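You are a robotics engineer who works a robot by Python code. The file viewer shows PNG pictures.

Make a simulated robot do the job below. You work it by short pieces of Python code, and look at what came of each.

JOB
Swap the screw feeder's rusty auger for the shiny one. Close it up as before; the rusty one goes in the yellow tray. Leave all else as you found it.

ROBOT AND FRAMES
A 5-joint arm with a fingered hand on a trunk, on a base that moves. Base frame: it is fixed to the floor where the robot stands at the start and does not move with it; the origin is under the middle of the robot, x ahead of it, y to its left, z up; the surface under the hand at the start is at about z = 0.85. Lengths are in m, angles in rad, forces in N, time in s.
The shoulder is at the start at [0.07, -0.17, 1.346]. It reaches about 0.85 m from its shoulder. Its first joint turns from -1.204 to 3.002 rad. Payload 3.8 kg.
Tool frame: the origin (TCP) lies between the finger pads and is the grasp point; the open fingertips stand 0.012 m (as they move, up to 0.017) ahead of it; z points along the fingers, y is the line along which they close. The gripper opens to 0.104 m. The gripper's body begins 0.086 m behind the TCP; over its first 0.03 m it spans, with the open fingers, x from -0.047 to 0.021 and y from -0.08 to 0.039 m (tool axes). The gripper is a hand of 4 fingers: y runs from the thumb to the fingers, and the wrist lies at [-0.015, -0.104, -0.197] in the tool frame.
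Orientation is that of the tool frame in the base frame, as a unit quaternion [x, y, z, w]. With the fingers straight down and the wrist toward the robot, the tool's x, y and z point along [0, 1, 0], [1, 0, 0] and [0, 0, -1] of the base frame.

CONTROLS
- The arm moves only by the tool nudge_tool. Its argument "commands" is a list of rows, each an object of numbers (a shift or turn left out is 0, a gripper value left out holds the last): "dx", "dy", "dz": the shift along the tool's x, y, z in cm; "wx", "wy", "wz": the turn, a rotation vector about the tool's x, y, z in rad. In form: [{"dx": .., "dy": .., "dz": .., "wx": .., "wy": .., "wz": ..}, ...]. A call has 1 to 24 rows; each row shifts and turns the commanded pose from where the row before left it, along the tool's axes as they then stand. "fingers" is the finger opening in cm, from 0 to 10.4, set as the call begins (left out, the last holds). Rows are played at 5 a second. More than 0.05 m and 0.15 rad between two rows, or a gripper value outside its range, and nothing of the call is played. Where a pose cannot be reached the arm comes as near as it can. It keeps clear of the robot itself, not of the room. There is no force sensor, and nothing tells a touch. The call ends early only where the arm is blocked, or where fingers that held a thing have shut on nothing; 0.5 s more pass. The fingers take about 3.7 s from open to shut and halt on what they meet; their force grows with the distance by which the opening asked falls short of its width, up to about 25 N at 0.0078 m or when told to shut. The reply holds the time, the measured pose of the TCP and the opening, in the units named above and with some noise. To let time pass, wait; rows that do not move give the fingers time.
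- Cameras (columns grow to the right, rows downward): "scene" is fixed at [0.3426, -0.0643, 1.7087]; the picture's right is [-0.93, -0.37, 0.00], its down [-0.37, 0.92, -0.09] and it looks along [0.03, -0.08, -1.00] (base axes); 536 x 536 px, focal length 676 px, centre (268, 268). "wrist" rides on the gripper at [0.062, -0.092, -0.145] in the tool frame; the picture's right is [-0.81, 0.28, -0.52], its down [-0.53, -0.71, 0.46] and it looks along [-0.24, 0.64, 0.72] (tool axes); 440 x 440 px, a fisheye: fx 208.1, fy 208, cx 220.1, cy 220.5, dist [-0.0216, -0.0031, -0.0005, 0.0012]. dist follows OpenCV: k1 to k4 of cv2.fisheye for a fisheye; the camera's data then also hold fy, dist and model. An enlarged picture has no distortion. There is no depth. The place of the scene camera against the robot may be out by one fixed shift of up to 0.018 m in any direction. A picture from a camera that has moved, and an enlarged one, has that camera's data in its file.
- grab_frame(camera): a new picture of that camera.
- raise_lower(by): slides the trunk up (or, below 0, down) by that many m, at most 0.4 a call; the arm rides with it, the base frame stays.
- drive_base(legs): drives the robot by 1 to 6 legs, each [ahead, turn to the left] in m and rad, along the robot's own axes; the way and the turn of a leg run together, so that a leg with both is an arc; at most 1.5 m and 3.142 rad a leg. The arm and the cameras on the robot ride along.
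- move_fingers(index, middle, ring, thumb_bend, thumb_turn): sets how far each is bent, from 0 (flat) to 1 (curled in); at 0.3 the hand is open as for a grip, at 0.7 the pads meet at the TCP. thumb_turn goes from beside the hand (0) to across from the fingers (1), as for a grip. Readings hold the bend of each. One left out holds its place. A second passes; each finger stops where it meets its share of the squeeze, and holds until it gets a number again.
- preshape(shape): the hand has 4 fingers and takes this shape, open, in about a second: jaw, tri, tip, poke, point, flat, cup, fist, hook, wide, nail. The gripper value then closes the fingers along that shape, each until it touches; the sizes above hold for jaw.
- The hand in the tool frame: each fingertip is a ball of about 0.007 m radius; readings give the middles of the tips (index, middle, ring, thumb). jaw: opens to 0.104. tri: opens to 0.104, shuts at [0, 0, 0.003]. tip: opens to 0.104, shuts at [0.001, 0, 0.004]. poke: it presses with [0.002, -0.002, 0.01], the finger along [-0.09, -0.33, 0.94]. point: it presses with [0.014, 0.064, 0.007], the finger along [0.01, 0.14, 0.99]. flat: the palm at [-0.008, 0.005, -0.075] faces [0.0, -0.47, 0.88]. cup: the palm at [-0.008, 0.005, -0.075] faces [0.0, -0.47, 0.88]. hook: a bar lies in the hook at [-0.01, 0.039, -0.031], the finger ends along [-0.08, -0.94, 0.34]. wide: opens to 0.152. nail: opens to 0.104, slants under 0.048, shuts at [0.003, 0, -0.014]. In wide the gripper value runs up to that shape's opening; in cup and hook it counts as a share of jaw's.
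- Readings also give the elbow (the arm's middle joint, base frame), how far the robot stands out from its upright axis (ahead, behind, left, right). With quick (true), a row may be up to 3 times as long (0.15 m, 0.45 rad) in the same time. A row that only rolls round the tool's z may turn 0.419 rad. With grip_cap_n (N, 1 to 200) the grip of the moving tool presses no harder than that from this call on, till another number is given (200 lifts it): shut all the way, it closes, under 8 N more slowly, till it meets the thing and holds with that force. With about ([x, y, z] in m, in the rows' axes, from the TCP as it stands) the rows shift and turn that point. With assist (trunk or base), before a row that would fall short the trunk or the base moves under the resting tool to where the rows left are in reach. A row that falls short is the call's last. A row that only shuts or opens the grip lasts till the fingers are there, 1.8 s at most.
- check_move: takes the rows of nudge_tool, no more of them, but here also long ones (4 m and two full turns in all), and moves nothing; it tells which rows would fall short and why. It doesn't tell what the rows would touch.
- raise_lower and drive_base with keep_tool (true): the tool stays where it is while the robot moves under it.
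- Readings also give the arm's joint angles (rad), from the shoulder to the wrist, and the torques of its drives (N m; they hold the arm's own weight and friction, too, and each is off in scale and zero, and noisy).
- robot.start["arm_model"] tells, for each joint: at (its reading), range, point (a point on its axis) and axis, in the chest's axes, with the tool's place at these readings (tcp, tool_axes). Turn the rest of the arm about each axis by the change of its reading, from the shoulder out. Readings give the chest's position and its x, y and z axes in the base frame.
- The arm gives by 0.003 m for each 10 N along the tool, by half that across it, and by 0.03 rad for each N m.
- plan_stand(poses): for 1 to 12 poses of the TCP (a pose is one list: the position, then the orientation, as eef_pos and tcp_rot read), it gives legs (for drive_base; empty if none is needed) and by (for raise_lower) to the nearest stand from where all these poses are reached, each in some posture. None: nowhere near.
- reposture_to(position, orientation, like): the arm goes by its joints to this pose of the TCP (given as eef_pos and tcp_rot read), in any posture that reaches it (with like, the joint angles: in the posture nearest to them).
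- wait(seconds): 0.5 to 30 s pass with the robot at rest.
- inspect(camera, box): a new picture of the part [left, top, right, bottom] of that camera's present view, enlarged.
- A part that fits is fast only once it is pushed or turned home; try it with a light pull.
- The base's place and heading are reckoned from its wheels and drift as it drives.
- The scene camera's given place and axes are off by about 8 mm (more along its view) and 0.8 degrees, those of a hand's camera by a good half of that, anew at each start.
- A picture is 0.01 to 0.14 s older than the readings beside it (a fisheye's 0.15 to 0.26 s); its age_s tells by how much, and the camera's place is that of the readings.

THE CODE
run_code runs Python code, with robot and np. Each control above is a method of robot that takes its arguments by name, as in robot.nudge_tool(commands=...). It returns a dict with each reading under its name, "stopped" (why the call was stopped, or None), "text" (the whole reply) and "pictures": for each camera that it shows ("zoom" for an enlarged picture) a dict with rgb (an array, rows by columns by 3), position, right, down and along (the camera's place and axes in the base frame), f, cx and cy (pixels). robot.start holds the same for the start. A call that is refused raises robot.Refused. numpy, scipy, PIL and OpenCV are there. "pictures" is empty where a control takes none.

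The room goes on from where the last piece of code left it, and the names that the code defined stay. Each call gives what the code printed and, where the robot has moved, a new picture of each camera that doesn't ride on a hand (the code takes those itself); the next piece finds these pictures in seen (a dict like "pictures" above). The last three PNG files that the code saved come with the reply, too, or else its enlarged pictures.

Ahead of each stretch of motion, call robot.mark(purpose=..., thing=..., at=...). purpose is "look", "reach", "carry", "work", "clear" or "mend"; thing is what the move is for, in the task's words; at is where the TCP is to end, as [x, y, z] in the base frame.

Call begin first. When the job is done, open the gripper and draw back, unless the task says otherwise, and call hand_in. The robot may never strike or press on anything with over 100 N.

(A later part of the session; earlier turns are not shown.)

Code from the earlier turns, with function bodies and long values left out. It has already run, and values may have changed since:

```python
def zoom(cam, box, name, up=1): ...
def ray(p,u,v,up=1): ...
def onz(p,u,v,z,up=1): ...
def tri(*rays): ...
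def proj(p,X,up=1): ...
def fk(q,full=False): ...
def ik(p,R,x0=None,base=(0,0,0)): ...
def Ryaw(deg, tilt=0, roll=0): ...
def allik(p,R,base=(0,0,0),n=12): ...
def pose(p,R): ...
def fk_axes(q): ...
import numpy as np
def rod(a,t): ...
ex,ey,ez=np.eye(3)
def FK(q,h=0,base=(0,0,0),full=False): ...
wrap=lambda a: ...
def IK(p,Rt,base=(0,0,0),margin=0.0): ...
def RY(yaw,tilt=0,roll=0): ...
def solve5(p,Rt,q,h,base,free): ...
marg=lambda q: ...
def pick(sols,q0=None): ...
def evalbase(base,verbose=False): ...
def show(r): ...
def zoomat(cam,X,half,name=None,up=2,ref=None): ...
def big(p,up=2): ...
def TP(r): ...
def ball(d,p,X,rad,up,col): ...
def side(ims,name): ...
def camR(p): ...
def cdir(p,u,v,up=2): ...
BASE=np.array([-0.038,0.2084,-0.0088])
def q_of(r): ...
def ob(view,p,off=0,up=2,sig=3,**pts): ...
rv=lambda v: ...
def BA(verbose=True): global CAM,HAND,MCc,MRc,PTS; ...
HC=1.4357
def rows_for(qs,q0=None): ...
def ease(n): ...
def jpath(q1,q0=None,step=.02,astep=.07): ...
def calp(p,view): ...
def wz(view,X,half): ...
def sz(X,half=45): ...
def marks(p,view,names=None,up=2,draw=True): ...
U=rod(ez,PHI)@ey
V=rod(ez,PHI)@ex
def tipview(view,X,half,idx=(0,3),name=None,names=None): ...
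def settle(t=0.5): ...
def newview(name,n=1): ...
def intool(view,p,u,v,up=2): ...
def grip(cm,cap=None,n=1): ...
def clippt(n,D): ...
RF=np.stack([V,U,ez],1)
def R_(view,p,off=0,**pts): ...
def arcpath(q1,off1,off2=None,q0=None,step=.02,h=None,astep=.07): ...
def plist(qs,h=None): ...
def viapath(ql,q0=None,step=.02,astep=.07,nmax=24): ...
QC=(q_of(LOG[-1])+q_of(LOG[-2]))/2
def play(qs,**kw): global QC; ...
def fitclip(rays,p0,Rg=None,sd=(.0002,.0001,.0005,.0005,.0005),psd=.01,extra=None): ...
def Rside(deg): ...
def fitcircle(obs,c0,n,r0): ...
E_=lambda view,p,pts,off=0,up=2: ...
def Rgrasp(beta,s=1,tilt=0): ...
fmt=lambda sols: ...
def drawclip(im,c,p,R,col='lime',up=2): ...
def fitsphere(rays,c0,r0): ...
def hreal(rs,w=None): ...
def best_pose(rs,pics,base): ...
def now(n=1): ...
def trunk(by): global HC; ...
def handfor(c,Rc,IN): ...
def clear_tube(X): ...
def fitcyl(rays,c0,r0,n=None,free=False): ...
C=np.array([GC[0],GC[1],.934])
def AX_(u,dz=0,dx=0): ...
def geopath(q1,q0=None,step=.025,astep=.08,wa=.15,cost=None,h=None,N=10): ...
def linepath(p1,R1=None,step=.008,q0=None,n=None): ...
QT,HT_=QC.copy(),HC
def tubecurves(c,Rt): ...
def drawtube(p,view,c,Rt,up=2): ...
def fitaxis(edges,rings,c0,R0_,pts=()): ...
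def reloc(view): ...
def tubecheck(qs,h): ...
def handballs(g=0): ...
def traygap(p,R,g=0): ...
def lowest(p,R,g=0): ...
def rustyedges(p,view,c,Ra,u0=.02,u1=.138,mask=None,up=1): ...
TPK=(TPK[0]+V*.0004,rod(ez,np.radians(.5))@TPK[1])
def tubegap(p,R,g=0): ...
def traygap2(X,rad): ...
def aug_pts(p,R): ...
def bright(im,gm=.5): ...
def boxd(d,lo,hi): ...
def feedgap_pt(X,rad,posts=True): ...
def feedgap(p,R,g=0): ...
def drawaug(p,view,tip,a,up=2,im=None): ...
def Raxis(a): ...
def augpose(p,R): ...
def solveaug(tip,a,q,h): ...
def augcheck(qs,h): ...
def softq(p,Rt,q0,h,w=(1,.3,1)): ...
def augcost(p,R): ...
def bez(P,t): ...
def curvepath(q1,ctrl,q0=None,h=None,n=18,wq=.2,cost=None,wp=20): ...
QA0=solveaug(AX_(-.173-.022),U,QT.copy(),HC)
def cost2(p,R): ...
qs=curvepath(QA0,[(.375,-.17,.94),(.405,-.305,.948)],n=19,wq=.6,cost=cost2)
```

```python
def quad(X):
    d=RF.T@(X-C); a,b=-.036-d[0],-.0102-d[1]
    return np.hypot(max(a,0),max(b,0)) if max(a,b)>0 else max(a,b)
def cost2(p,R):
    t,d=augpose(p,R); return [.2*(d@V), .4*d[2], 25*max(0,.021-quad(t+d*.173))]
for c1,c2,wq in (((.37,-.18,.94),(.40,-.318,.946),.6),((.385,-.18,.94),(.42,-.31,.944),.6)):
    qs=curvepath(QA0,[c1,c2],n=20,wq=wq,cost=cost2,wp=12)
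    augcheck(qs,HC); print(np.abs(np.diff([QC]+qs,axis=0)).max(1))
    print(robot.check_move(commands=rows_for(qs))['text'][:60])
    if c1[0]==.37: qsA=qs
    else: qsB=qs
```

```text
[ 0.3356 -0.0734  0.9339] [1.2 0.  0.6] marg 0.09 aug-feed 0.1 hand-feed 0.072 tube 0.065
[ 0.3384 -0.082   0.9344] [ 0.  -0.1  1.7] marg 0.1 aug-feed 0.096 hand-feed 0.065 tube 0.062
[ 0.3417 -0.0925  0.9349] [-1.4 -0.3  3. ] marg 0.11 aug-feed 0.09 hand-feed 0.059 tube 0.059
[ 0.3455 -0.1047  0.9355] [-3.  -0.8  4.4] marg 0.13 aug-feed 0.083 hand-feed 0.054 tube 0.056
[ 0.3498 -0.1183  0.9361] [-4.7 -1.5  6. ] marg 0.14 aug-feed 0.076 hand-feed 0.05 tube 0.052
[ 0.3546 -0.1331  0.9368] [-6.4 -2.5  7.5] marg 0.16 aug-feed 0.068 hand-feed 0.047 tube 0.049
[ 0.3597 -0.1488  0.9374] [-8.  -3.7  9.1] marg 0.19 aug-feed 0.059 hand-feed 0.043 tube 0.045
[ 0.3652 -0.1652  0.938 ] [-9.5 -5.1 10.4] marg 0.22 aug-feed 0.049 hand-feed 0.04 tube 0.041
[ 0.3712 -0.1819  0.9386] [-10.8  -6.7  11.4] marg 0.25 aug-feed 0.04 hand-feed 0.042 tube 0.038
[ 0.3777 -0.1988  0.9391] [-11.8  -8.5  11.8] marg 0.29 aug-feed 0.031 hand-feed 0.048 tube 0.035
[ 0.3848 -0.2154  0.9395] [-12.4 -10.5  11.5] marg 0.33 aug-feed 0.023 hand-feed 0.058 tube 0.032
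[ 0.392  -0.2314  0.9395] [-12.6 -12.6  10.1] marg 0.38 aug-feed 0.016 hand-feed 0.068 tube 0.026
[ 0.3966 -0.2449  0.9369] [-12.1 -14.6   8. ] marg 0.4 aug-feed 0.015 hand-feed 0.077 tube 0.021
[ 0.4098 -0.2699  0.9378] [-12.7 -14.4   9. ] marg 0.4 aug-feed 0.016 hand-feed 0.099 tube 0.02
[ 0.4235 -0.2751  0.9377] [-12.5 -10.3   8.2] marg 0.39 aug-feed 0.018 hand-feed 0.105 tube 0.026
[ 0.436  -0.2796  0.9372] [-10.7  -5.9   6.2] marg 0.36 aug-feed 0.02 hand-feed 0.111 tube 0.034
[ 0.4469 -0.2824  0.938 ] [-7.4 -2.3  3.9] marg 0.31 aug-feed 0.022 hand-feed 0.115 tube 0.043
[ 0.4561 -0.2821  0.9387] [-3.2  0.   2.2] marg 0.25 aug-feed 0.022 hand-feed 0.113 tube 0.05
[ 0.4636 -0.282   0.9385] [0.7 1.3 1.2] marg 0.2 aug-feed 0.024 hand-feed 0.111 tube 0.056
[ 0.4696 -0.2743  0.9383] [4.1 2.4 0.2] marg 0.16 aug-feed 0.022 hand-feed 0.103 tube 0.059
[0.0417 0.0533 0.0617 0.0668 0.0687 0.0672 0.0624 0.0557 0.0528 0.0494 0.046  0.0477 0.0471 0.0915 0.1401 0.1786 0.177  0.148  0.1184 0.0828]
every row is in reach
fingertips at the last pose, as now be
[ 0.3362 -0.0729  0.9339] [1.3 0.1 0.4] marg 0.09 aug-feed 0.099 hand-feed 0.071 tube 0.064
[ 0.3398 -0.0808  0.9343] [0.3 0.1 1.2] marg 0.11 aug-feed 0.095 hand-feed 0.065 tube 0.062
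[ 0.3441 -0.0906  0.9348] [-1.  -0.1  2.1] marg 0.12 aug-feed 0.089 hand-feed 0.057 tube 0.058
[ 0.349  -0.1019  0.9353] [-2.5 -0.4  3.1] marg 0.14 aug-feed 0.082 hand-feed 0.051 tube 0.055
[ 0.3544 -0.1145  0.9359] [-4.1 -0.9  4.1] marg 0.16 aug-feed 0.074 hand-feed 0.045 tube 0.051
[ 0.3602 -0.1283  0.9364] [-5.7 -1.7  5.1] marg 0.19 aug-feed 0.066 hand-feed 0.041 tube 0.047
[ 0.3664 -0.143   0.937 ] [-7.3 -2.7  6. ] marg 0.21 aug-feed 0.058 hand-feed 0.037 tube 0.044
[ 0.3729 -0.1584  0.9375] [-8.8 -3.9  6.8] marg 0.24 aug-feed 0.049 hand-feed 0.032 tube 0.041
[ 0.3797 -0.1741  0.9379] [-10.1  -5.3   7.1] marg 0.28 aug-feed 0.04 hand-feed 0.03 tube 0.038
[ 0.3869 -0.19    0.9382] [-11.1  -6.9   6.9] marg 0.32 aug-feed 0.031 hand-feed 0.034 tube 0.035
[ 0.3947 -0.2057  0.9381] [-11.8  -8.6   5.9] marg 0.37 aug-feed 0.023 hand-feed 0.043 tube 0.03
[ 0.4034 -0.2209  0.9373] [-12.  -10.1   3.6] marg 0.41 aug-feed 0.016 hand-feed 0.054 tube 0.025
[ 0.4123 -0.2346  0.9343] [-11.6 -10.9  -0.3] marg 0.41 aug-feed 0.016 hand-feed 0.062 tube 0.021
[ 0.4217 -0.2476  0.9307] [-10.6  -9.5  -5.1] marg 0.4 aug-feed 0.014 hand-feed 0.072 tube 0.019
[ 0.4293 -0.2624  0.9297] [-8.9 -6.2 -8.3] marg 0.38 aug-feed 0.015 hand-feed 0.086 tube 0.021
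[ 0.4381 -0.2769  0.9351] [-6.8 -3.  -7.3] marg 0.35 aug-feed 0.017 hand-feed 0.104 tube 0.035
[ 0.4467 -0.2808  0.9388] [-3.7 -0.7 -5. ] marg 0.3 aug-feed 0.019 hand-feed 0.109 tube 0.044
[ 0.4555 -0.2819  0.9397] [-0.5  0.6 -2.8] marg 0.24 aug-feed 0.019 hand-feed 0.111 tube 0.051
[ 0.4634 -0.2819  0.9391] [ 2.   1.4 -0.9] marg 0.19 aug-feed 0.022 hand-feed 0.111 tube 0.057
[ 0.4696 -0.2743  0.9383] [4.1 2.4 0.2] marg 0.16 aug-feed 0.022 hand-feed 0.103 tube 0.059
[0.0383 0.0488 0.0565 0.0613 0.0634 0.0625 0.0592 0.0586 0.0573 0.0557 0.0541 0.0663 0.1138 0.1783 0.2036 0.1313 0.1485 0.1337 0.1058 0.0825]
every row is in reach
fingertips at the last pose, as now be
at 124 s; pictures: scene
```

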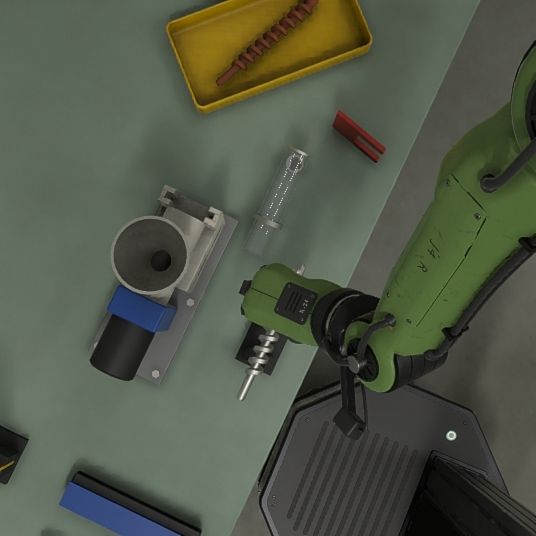

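```python
qs=qsB
def augtube(a):
    p,R=FK(a,HC,BASE); t,d=augpose(p,R); o=[]
    for s in np.linspace(0,.17,35):
        X=TPK[1].T@(t+d*s-TPK[0]); o.append(np.hypot(max(0,np.hypot(X[0],X[2])-(.0205 if -.01<X[1]<.016 else .015)),max(0,-.0915-X[1],X[1]-.0475))-(.0104 if .015<s<.14 else .005))
    return min(o)
m=min(augtube(a) for a in qs); print(m); assert m>.012
r=play(qs)
settle()
w=newview('w38',1); p,R=HAND['w38']; t_,d_=augpose(p,R)
print('pred',RF.T@(t_-C),RF.T@(t_+d_*.173-C))
z=wz('w38',t_+d_*.16,60); drawaug(z,'w38',t_,d_,im=marks(z,'w38')).save('a.png')
zs=sz(t_+d_*.15,50); drawaug(zs,'s',t_,d_,im=marks(zs,'s')).save('b.png')
big(w).save('c.png')
```

```text
0.018549476522583788
stopped: None | t 128.9 pos [0.4727, -0.2768, 0.9393] rot [0.729, 0.683, -0.008, -0.038] gap 0.0134
  q [-0.991, 2.155, 0.0, 1.484, 0.0, 0.087, 2.227] tau [18.35, 8.0, 0.1, -2.54, -0.04, -0.29, 0.03] chest [-0.0376, 0.2078, 1.2824] odo [-0.038, 0.2086, -0.009]
  cmd [ 0.4696 -0.2743  0.9383] fk [ 0.471  -0.2762  0.9395] dq [ 0.0011  0.     -0.0044 -0.0003  0.0012] 
  tips [[0.009, 0.0126, 0.004], [-0.0084, 0.0129, 0.0037], [-0.024, -0.0044, -0.066], [0.0004, -0.017, 0.0031]] bend [0.65, 0.66, 1.0, 0.62, 1.0]
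stopped: None | t 129.4 pos [0.4727, -0.2765, 0.9392] rot [0.729, 0.683, -0.008, -0.038] gap 0.0134
  q [-0.991, 2.155, 0.0, 1.485, 0.0, 0.086, 2.225] tau [19.32, 7.45, 0.03, -2.77, -0.01, -0.24, 0.09] chest [-0.0373, 0.208, 1.2824] odo [-0.038, 0.2086, -0.009]
w38 [ 0.4708 -0.276   0.9392] cam [ 0.4732 -0.2756  0.9391] rot err deg [3.8431 2.2166 0.3318]
pred [ 0.0013 -0.1966  0.0011] [ 0.0015 -0.0236  0.0005]
{'plateNF': (253, 830), 'postFBo': (407, 140), 'postFFi': (468, 262), 'postFFo': (526, 215), 'postNBi': (81, 360), 'postNFi': (244, 447), 'postNFo': (151, 527), 'redNF': (27, 215), 'rtip': (680, 574), 'spout': (722, 633)}
{'plateNF': (873, 1070), 'postFBo': (8, 849), 'postFFi': (211, 738), 'postFFo': (92, 681), 'postNFi': (576, 912), 'postNFo': (699, 969), 'redFB': (45, 741), 'redFF': (66, 698), 'redNB': (556, 983), 'redNF': (577, 939), 'rtip': (611, 429), 'spout': (659, 371)}
at 129 s; pictures: scene, a.png, b.png, c.png
```

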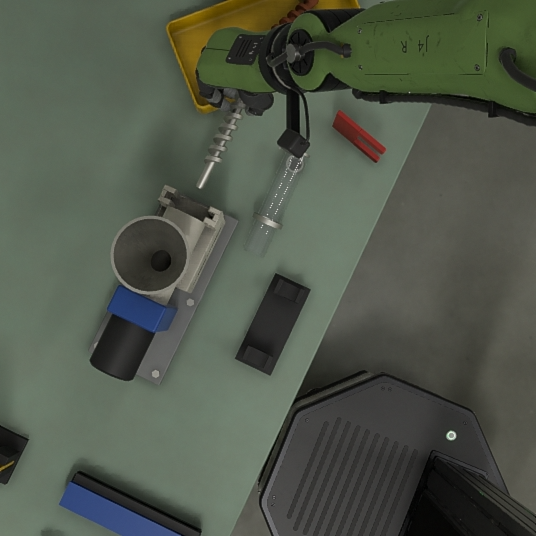

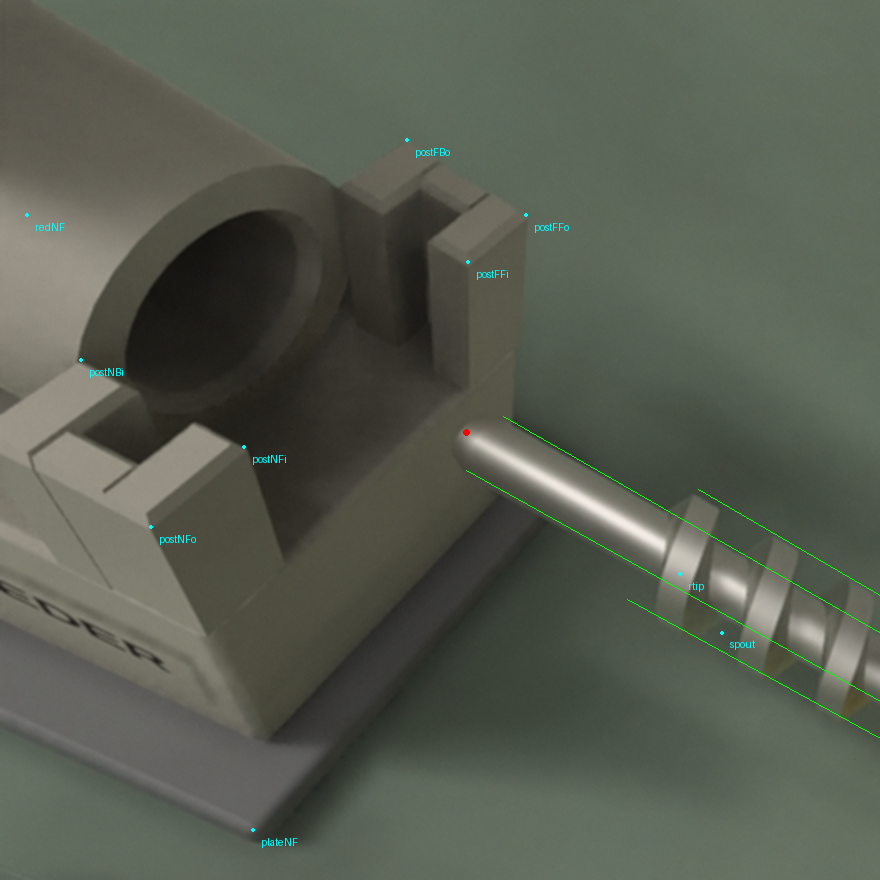

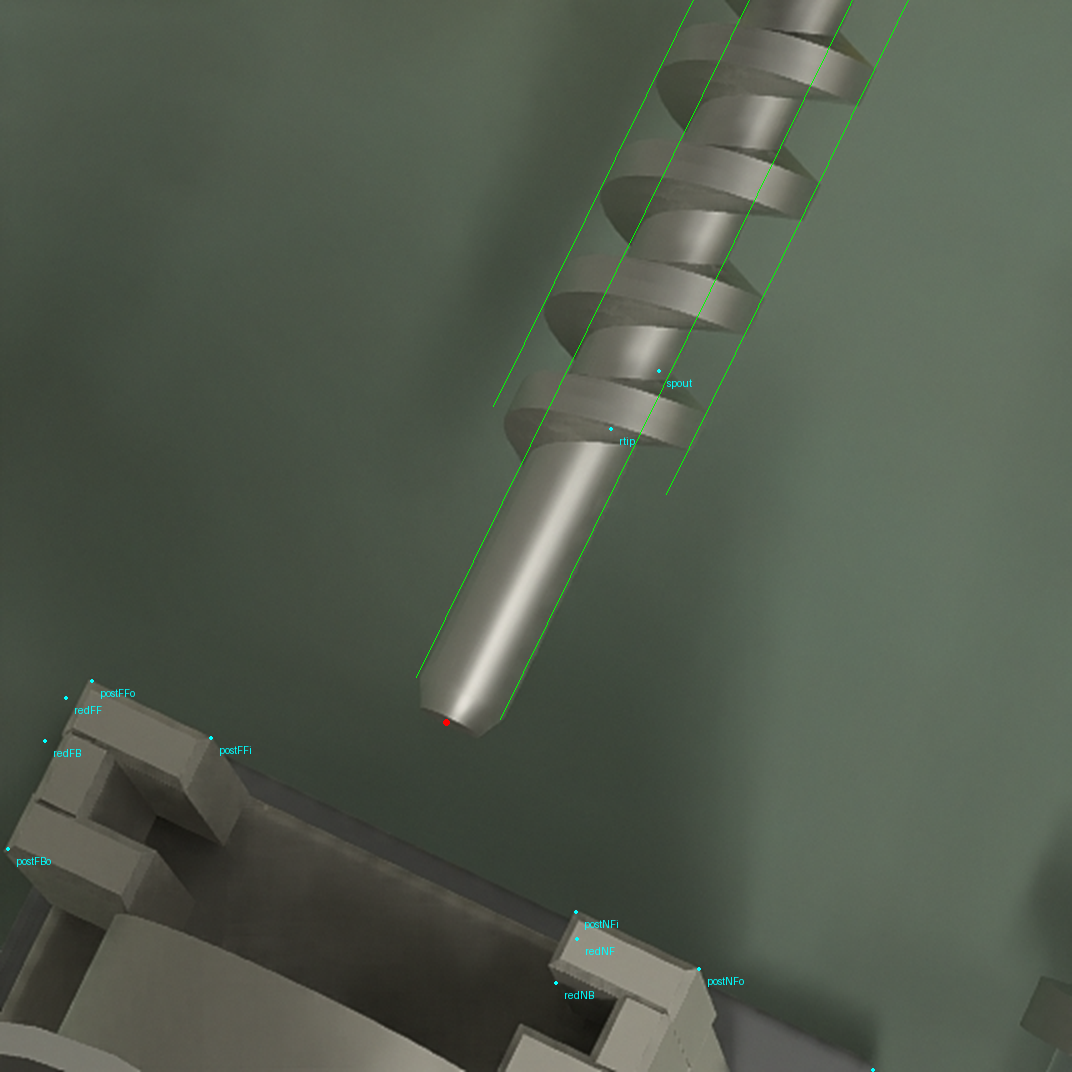

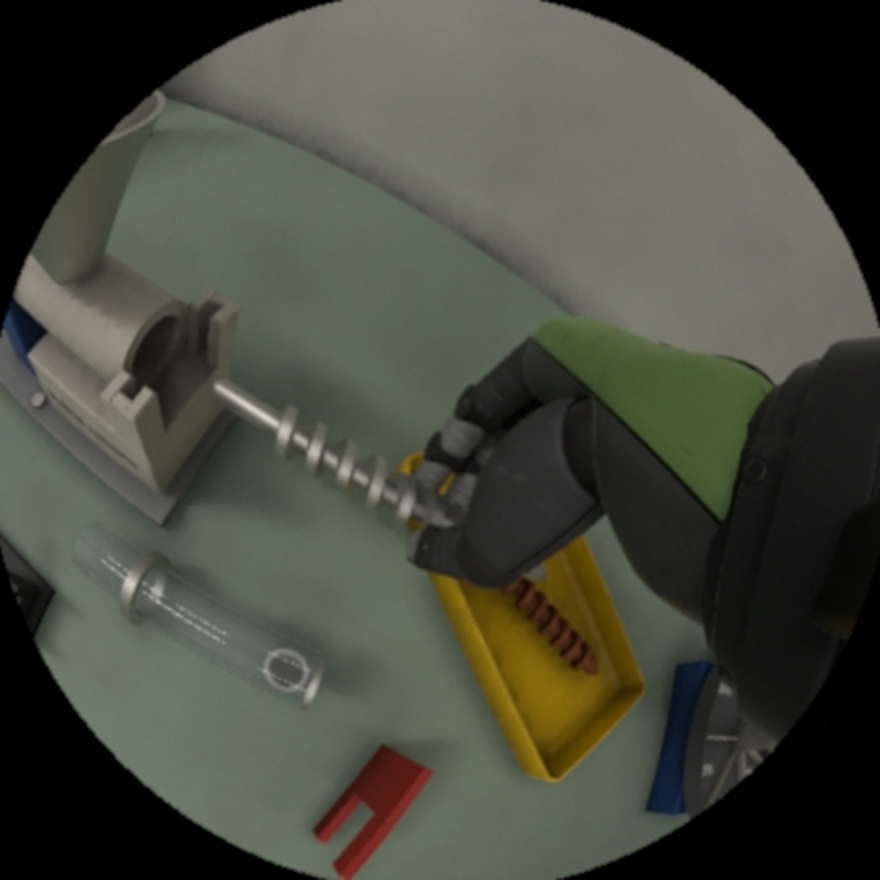

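```python
def augline(tip1,a1=None,n=12,fast=1.):
    p,R=FK(QC,HC,BASE); t0,d0=augpose(p,R); a1=d0 if a1 is None else a1; q=QC.copy(); out=[]
    D=RF.T@(tip1-t0)
    for t in ease(n):
        k=min(1,t*fast); d=d0+(a1-d0)*k; d/=np.linalg.norm(d)
        q=solveaug(t0+RF@(D*[k,t,k]),d,q,HC); assert marg(q)>.02; out.append(q)
    return out
robot.mark(purpose='work',thing='shiny auger into the feeder',at=[float(x) for x in AX_(-.031,.004)])
qs=augline(AX_(-.0935,-.0002,-.0011),U,n=15,fast=4)
augcheck(qs[-2:],HC)
r=play(qs)
settle()
w=newview('w39',1); p,R=HAND['w39']; t_,d_=augpose(p,R)
print('pred',RF.T@(t_-C),RF.T@(t_+d_*.173-C),'tcp',RF.T@(p-C))
z=wz('w39',AX_(-.015),60); drawaug(z,'w39',t_,d_,im=marks(z,'w39')).save('a.png')
zs=sz(AX_(-.04),60); drawaug(zs,'s',t_,d_,im=marks(zs,'s')).save('b.png')
big(w).save('c.png')
```

```text
[ 0.4743 -0.1764  0.9381] [3.6 2.4 0.2] marg 0.17 aug-feed -0.01 hand-feed 0.005 tube 0.068
[ 0.4746 -0.1729  0.9381] [3.7 2.4 0.2] marg 0.17 aug-feed -0.01 hand-feed 0.002 tube 0.069
stopped: None | t 132.9 pos [0.4784, -0.1763, 0.9374] rot [0.729, 0.684, -0.006, -0.036] gap 0.0134
  q [-0.981, 2.334, 0.0, 1.763, 0.0, -0.188, 2.403] tau [21.11, 5.61, -0.08, -2.22, 0.0, -0.28, 0.05] chest [-0.0365, 0.2091, 1.2809] odo [-0.038, 0.2086, -0.009]
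  cmd [ 0.4746 -0.1729  0.9381] fk [ 0.4771 -0.1746  0.9405] dq [ 0.0043 -0.0008 -0.0061  0.005  -0.0024] 
  tips [[0.009, 0.0126, 0.004], [-0.0084, 0.0129, 0.0037], [-0.024, -0.0044, -0.066], [0.0004, -0.017, 0.0031]] bend [0.65, 0.66, 1.0, 0.62, 1.0]
stopped: None | t 133.4 pos [0.4772, -0.1754, 0.939] rot [0.729, 0.684, -0.009, -0.037] gap 0.0134
  q [-0.991, 2.342, 0.0, 1.758, 0.0, -0.188, 2.41] tau [19.39, 5.6, -0.11, -2.12, -0.04, -0.36, 0.09] chest [-0.0373, 0.2079, 1.2852] odo [-0.038, 0.2086, -0.009]
w39 [ 0.4768 -0.1747  0.9398] cam [ 0.4796 -0.1755  0.9399] rot err deg [3.801  2.1181 0.2616]
pred [ 0.0012 -0.0951  0.0018] [0.0013 0.0778 0.0009] tcp [ 0.0024 -0.0321  0.0053]
{'plateNF': (162, 848), 'postFBo': (432, 65), 'postFFi': (522, 221), 'postFFo': (557, 144), 'postNBi': (229, 426), 'postNBo': (165, 543), 'postNFi': (390, 512), 'postNFo': (337, 632), 'redNB': (403, 393), 'redNF': (453, 420), 'rtip': (739, 573), 'spout': (753, 622)}
{'plateNF': (826, 936), 'postFBo': (105, 752), 'postFFi': (274, 660), 'postFFo': (174, 612), 'postNBi': (511, 946), 'postNBo': (611, 994), 'postNFi': (578, 805), 'postNFo': (681, 852), 'redFB': (135, 662), 'redFF': (153, 626), 'redNB': (562, 864), 'redNF': (579, 827), 'rtip': (607, 402), 'spout': (647, 354)}
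at 133 s; pictures: scene, a.png, b.png, c.png
```

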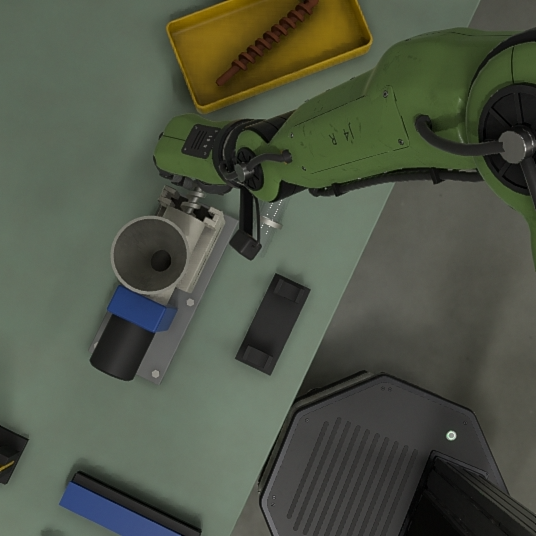

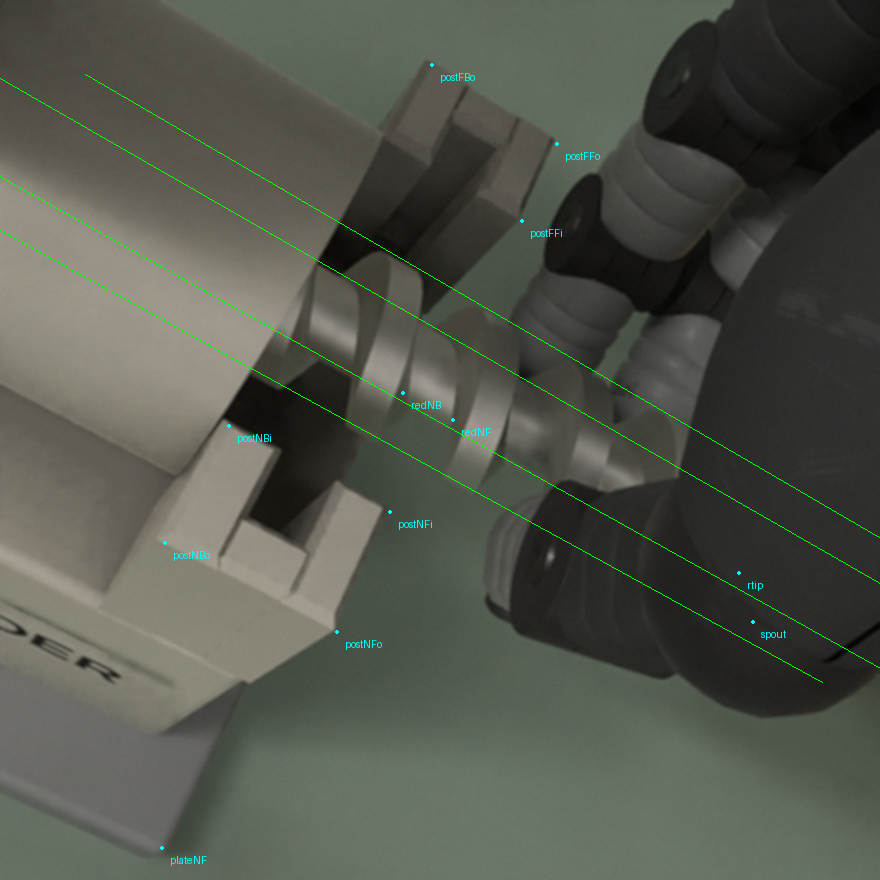

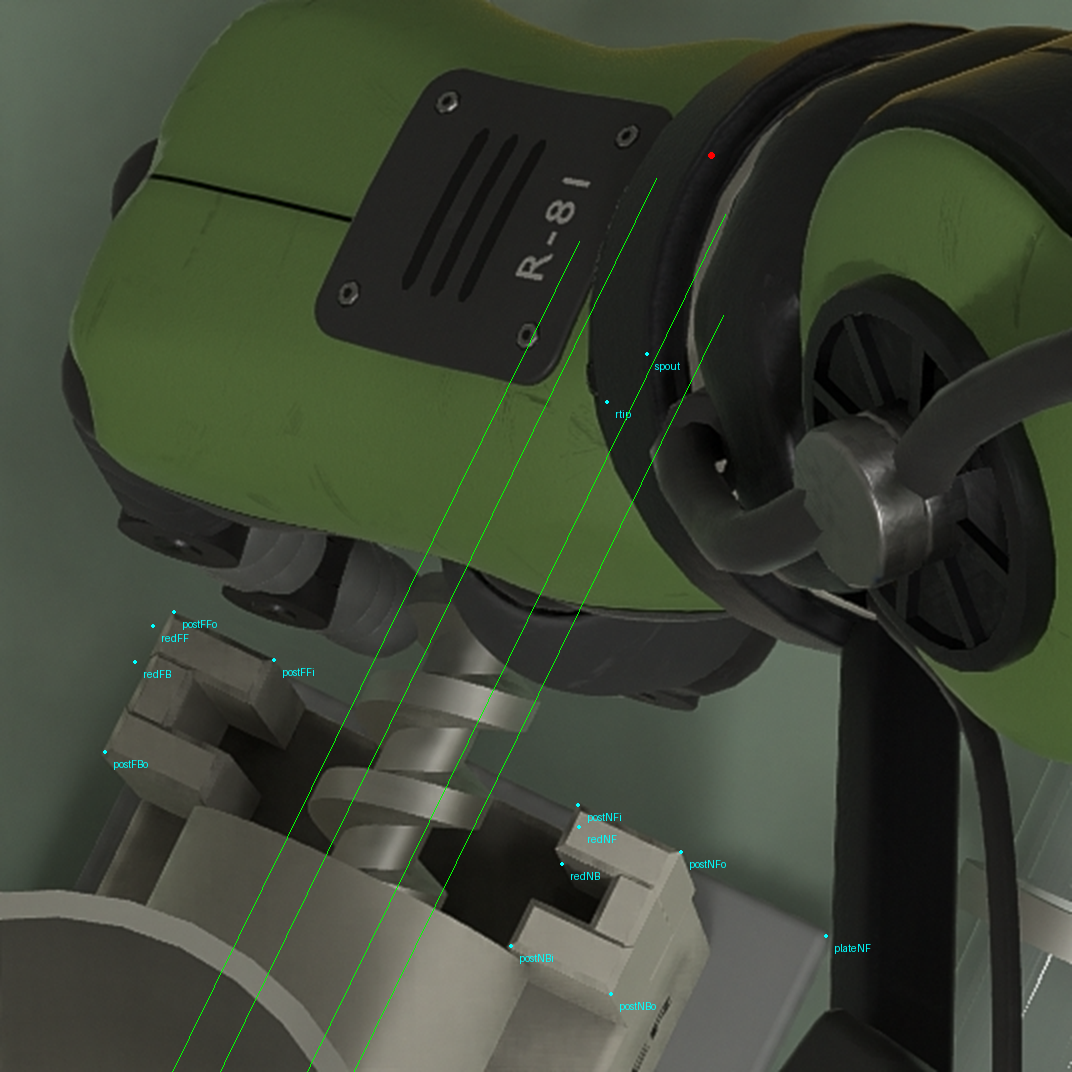

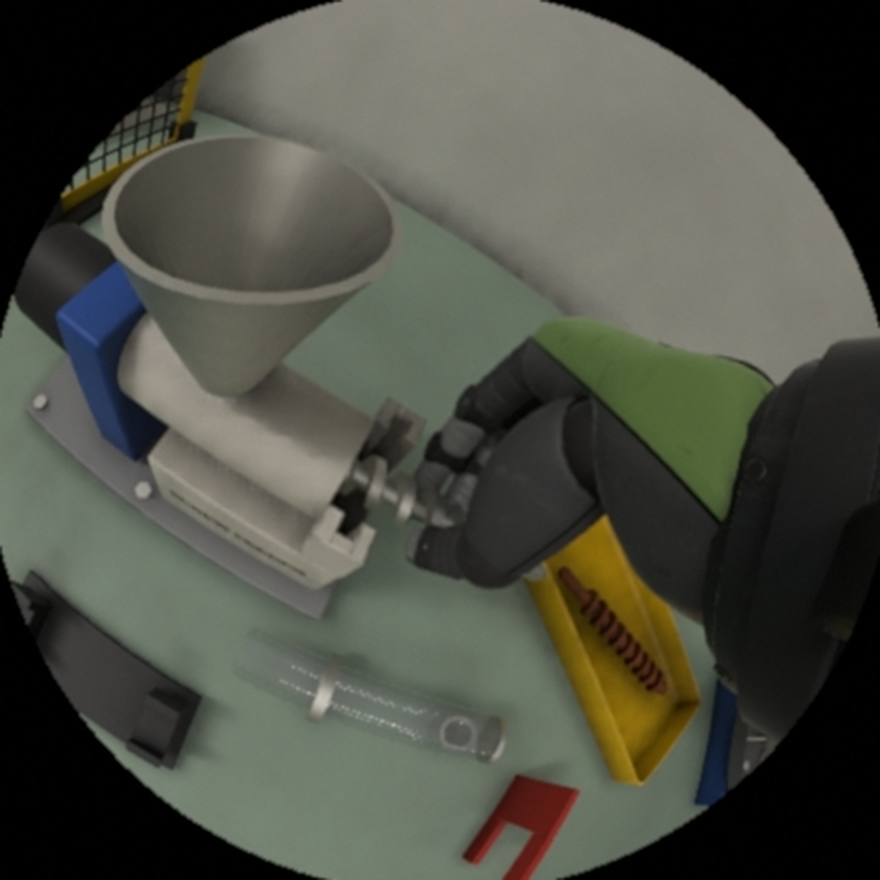

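```python
ob('w39',z,postFBo=(428,61),postFFo=(555,141),postFFi=(520,216),postNFi=(383,508),postNFo=(334,628),postNBi=(224,420),postNBo=(158,538))
reloc('w39'); p,R=HAND['w39']
X,e=tri(E_('w39',z,[(568,224)])[0],E_('s',zs,[(278,607)])[0]); print('pin',RF.T@(X-C),e,R.T@(X-p))
X,e=tri(E_('w39',z,[(678,80)])[0],E_('s',zs,[(180,546)])[0]); print('pin2',RF.T@(X-C),e,R.T@(X-p))
t_,d_=augpose(p,R); print('pred',RF.T@(t_-C),RF.T@(t_+d_*.173-C),'tcp',RF.T@(p-C))
zh=sz(AX_(.0706,.02),20); bright(big(zh,2),.4).save('a.png')
z2=wz('w39',AX_(-.012,.008,.02),30); bright(big(z2,2),.6).save('b.png')
print(zh['rgb'][250:290,250:290].mean((0,1)))
```

```text
reloc mm [-0.1691 -0.7138 -0.1883  0.0082  0.0387  0.2265]
pin [ 0.0239 -0.0162  0.0124] [0.0, 0.0] [ 0.017   0.0211 -0.0081]
pin2 [ 0.0333 -0.0152  0.0367] [0.0004, 0.0004] [ 0.019   0.0288 -0.033 ]
pred [ 0.0011 -0.0959  0.0016] [0.0011 0.0771 0.0007] tcp [ 0.0022 -0.0328  0.0051]
[23.8738 23.1812 19.26  ]
at 133 s; pictures: a.png, b.png
```

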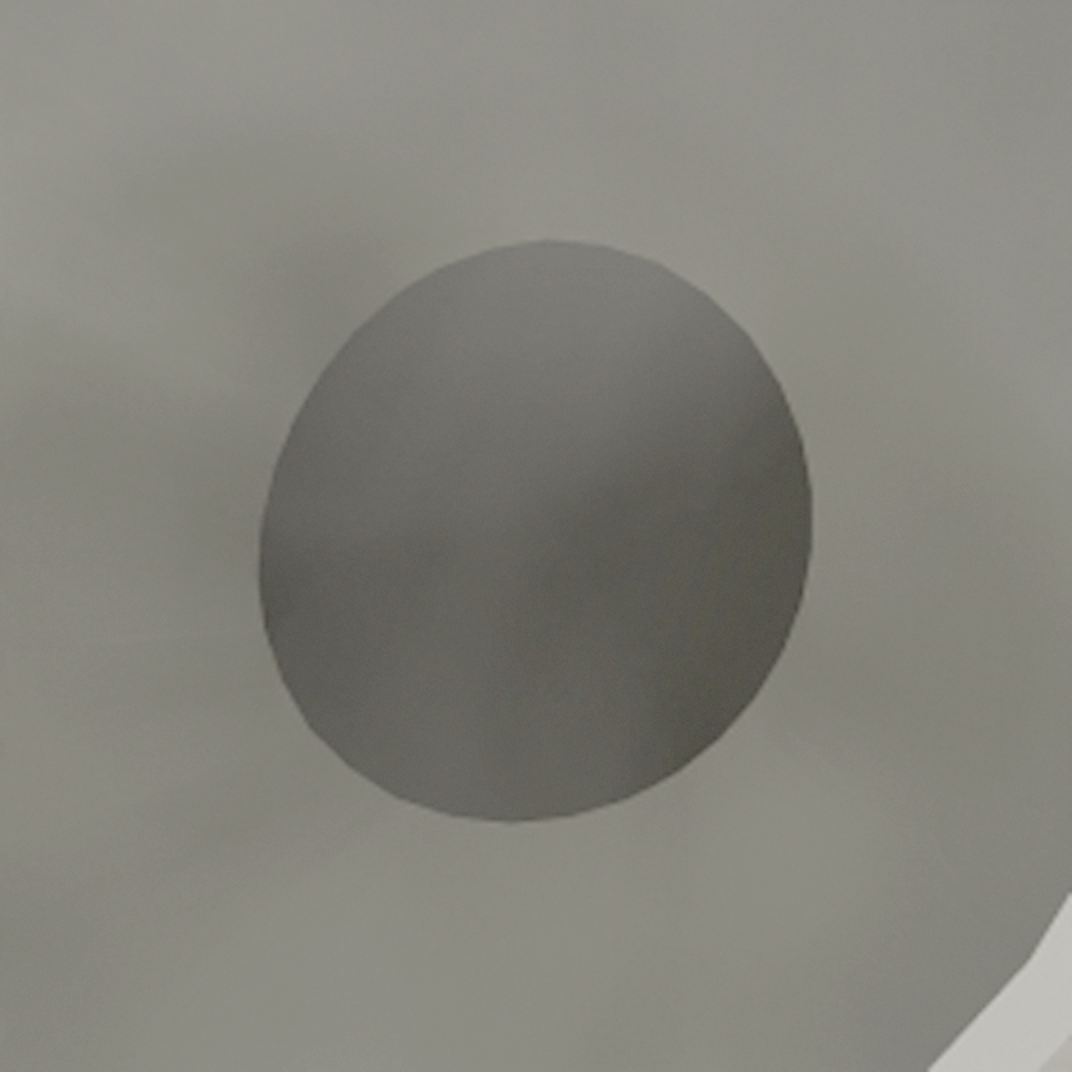

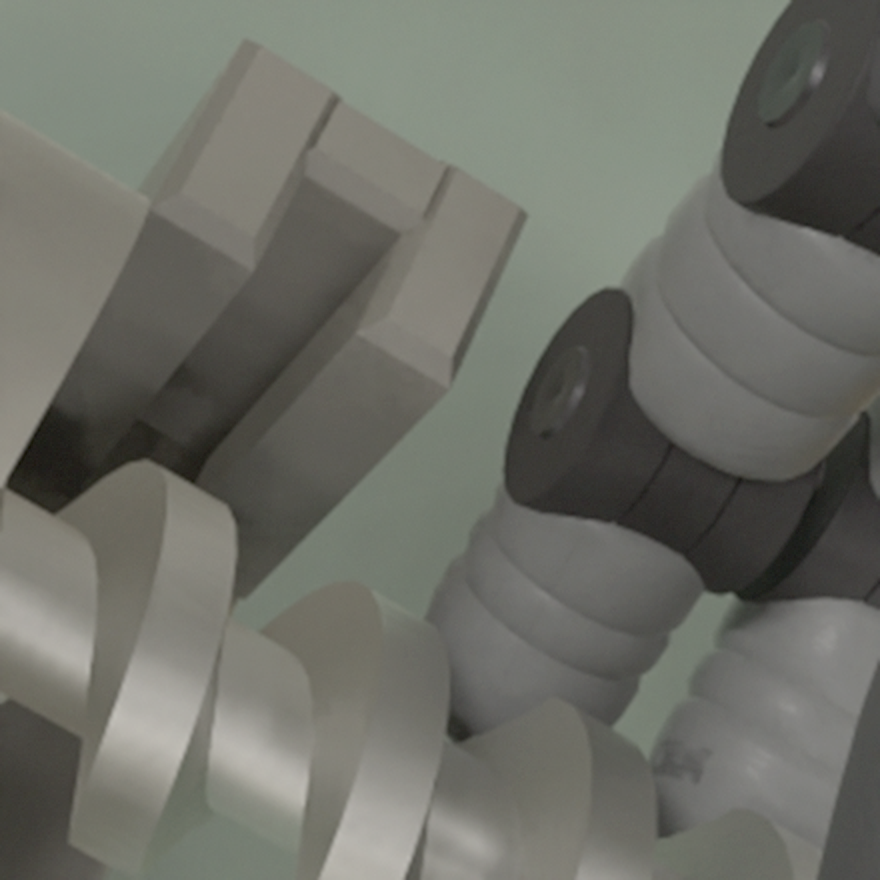

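```python
print('blue',RF.T@(PTS['blueNF']-C))
def pitched(deg,yaw=0): 
    a=U*np.cos(np.radians(deg))+ez*np.sin(np.radians(deg))+V*np.sin(np.radians(yaw)); return a/np.linalg.norm(a)
q=QC.copy(); qs=[]
for ue,dg in ((.0815,.3),(.0832,1.2),(.084,2.6),(.0843,3.8),(.0843,4.3)):
    a=pitched(dg); q=solveaug(AX_(ue,-.0008,-.002)-a*.173,a,q,HC); qs.append(q)
augcheck(qs,HC)
r=play(qs)
settle()
w=newview('w40',1); p,R=HAND['w40']; t_,d_=augpose(p,R)
print('pred',RF.T@(t_-C),RF.T@(t_+d_*.173-C),'tcp',RF.T@(p-C))
z=wz('w40',AX_(-.015),60); drawaug(z,'w40',t_,d_,im=marks(z,'w40')).save('a.png')
zs=sz(AX_(-.02),40); drawaug(zs,'s',t_,d_,im=marks(zs,'s')).save('b.png')
```

```text
blue [-0.0287  0.1153  0.0296]
[ 0.4738 -0.1709  0.9369] [4.3 2.7 0.2] marg 0.16 aug-feed -0.01 hand-feed -0.0 tube 0.068
[ 0.474  -0.1692  0.9351] [5.8 3.6 0.2] marg 0.15 aug-feed -0.01 hand-feed -0.002 tube 0.067
[ 0.4742 -0.1684  0.9324] [8.4 5.  0.1] marg 0.13 aug-feed -0.01 hand-feed -0.003 tube 0.066
[ 0.4744 -0.1681  0.93  ] [11.2  6.2  0. ] marg 0.11 aug-feed -0.01 hand-feed -0.003 tube 0.065
[ 0.4745 -0.168   0.929 ] [12.5  6.7 -0. ] marg 0.1 aug-feed -0.01 hand-feed -0.003 tube 0.065
stopped: None | t 134.9 pos [0.4788, -0.17, 0.9286] rot [0.722, 0.681, -0.031, -0.118] gap 0.0134
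  q [-1.045, 2.403, 0.0, 1.616, 0.0, 0.072, 2.512] tau [20.94, 5.83, -0.06, -3.04, 0.0, -0.17, 0.01] chest [-0.037, 0.2076, 1.2799] odo [-0.038, 0.2086, -0.009]
  cmd [ 0.4745 -0.168   0.929 ] fk [ 0.4765 -0.1694  0.9313] dq [ 0.0042 -0.0016 -0.0046  0.0044 -0.0018] 
  tips [[0.009, 0.0126, 0.004], [-0.0084, 0.0129, 0.0037], [-0.024, -0.0044, -0.066], [0.0004, -0.017, 0.0031]] bend [0.65, 0.66, 1.0, 0.62, 1.0]
stopped: None | t 135.4 pos [0.4788, -0.17, 0.9285] rot [0.722, 0.681, -0.03, -0.117] gap 0.0134
  q [-1.045, 2.403, 0.0, 1.616, 0.0, 0.07, 2.512] tau [22.06, 5.37, 0.13, -2.58, -0.01, -0.23, 0.05] chest [-0.037, 0.2076, 1.2799] odo [-0.038, 0.2086, -0.009]
w40 [ 0.4769 -0.1697  0.929 ] cam [ 0.4784 -0.1689  0.9299] rot err deg [12.1553  6.6259 -0.0362]
pred [ 0.0005 -0.0897 -0.0137] [ 0.0005  0.0828 -0.0009] tcp [ 0.0021 -0.0271 -0.0055]
{'plateNF': (192, 816), 'postFBo': (418, 49), 'postFFi': (513, 218), 'postFFo': (555, 130), 'postNBi': (192, 455), 'postNBo': (123, 580), 'postNFi': (361, 540), 'postNFo': (302, 669), 'redNB': (315, 472), 'redNF': (371, 500), 'rtip': (754, 583), 'spout': (776, 627)}
{'postFFi': (250, 507), 'postFFo': (101, 436), 'postNBi': (605, 937), 'postNBo': (755, 1009), 'postNFi': (707, 725), 'postNFo': (860, 795), 'redFB': (42, 511), 'redFF': (69, 457), 'redNB': (682, 813), 'redNF': (707, 759), 'rtip': (750, 120), 'spout': (810, 49)}
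at 135 s; pictures: scene, a.png, b.png
```

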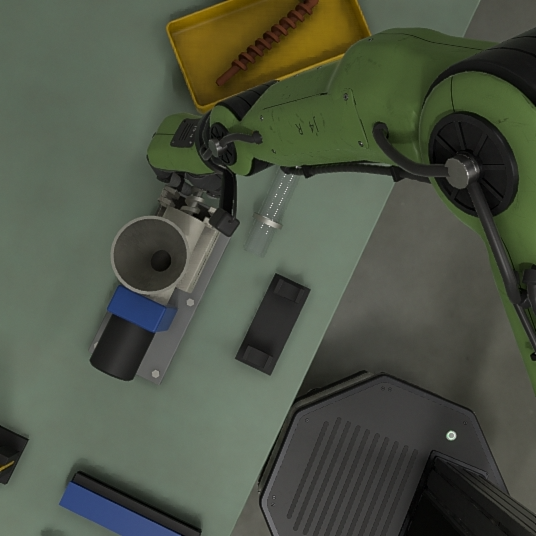

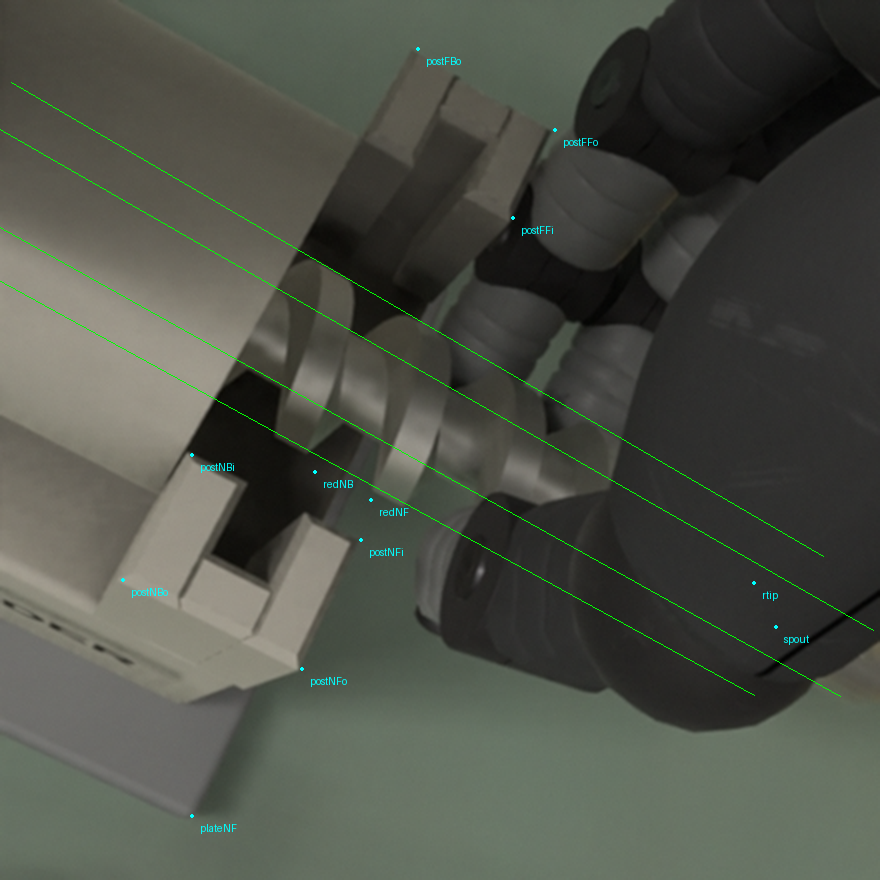

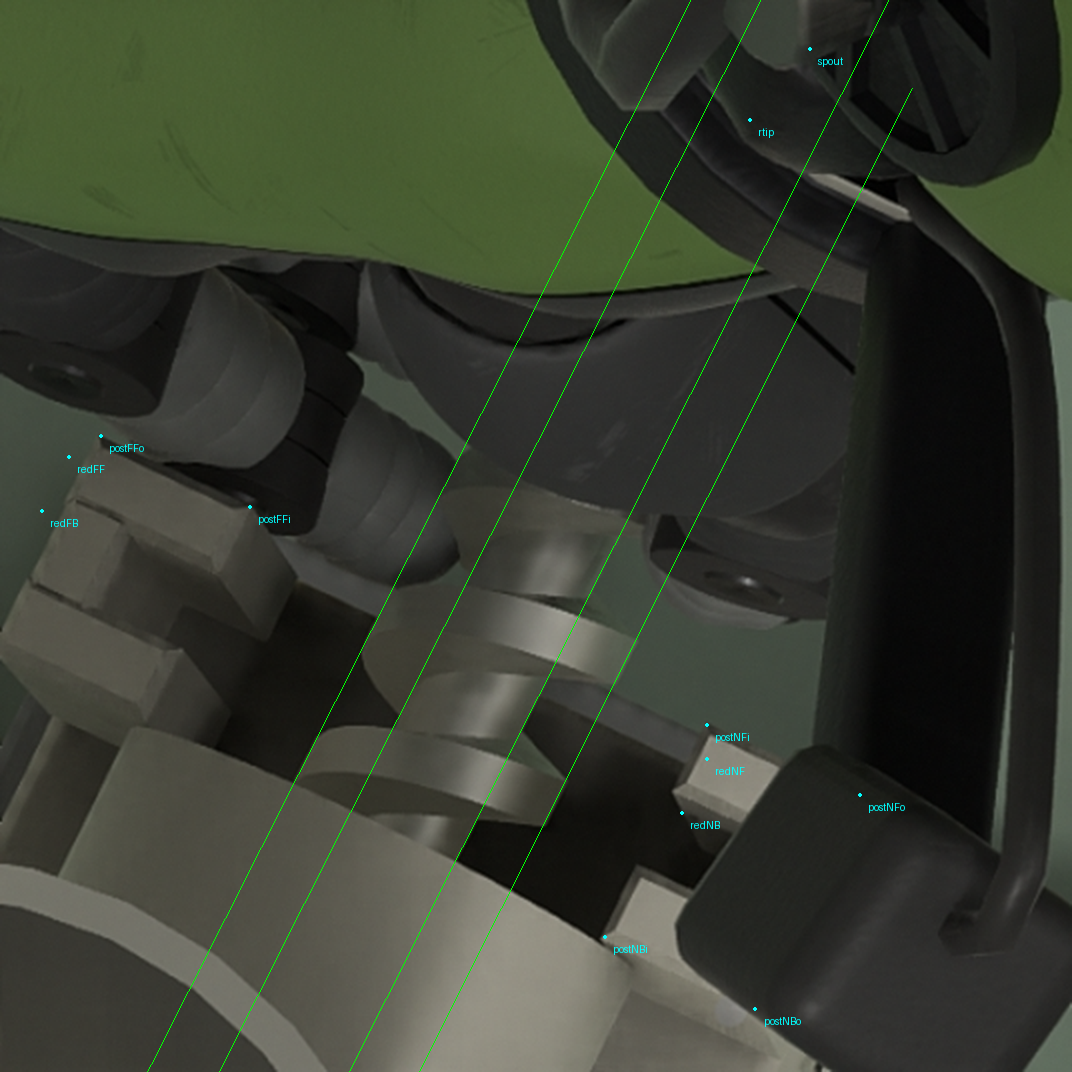

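```python
robot.mark(purpose='reach',thing='tip end of the shiny auger',at=[float(x) for x in AX_(-.06,-.012)])
r=grip(3.0,n=2)
settle(.6)
w=newview('w41',1); p,R=HAND['w41']
z=wz('w41',AX_(-.03),75); drawaug(z,'w41',t_,d_,im=marks(z,'w41')).save('a.png')
zs=sz(AX_(-.02),40); drawaug(zs,'s',t_,d_,im=marks(zs,'s')).save('b.png')
big(z).save('c.png')
```

```text
stopped: None | t 136.8 pos [0.4789, -0.1697, 0.9286] rot [0.722, 0.681, -0.032, -0.117] gap 0.0307
  q [-1.045, 2.405, 0.0, 1.616, 0.0, 0.07, 2.513] tau [21.13, 4.63, -0.2, -2.5, 0.03, -0.19, 0.03] chest [-0.0372, 0.2077, 1.2799] odo [-0.038, 0.2086, -0.009]
  tips [[0.0085, 0.0225, 0.0042], [-0.0091, 0.0217, 0.0045], [-0.0251, -0.007, -0.056], [0.0002, -0.0234, 0.0027]] bend [0.59, 0.58, 0.95, 0.58, 1.0]
stopped: None | t 137.4 pos [0.4789, -0.1697, 0.9286] rot [0.722, 0.681, -0.032, -0.117] gap 0.0308
  q [-1.045, 2.405, 0.0, 1.616, 0.0, 0.07, 2.513] tau [20.48, 4.93, -0.11, -2.42, 0.0, -0.17, 0.04] chest [-0.0372, 0.2077, 1.2799] odo [-0.038, 0.2086, -0.009]
w41 [ 0.4772 -0.1692  0.9291] cam [ 0.4785 -0.1686  0.93  ] rot err deg [12.1607  6.5877 -0.0797]
{'plateNF': (158, 654), 'postFBo': (328, 80), 'postFFi': (399, 207), 'postFFo': (430, 141), 'postNBi': (159, 384), 'postNBo': (107, 478), 'postNFi': (285, 449), 'postNFo': (241, 545), 'redFB': (446, 8), 'redFF': (478, 27), 'redNB': (252, 399), 'redNF': (293, 420), 'rtip': (579, 480), 'spout': (595, 513), 'tray1': (756, 418)}
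{'postFFi': (250, 507), 'postFFo': (101, 436), 'postNBi': (605, 937), 'postNBo': (755, 1009), 'postNFi': (707, 725), 'postNFo': (860, 795), 'redFB': (42, 511), 'redFF': (69, 457), 'redNB': (682, 813), 'redNF': (707, 759), 'rtip': (750, 120), 'spout': (810, 49)}
at 137 s; pictures: scene, a.png, b.png, c.png
```

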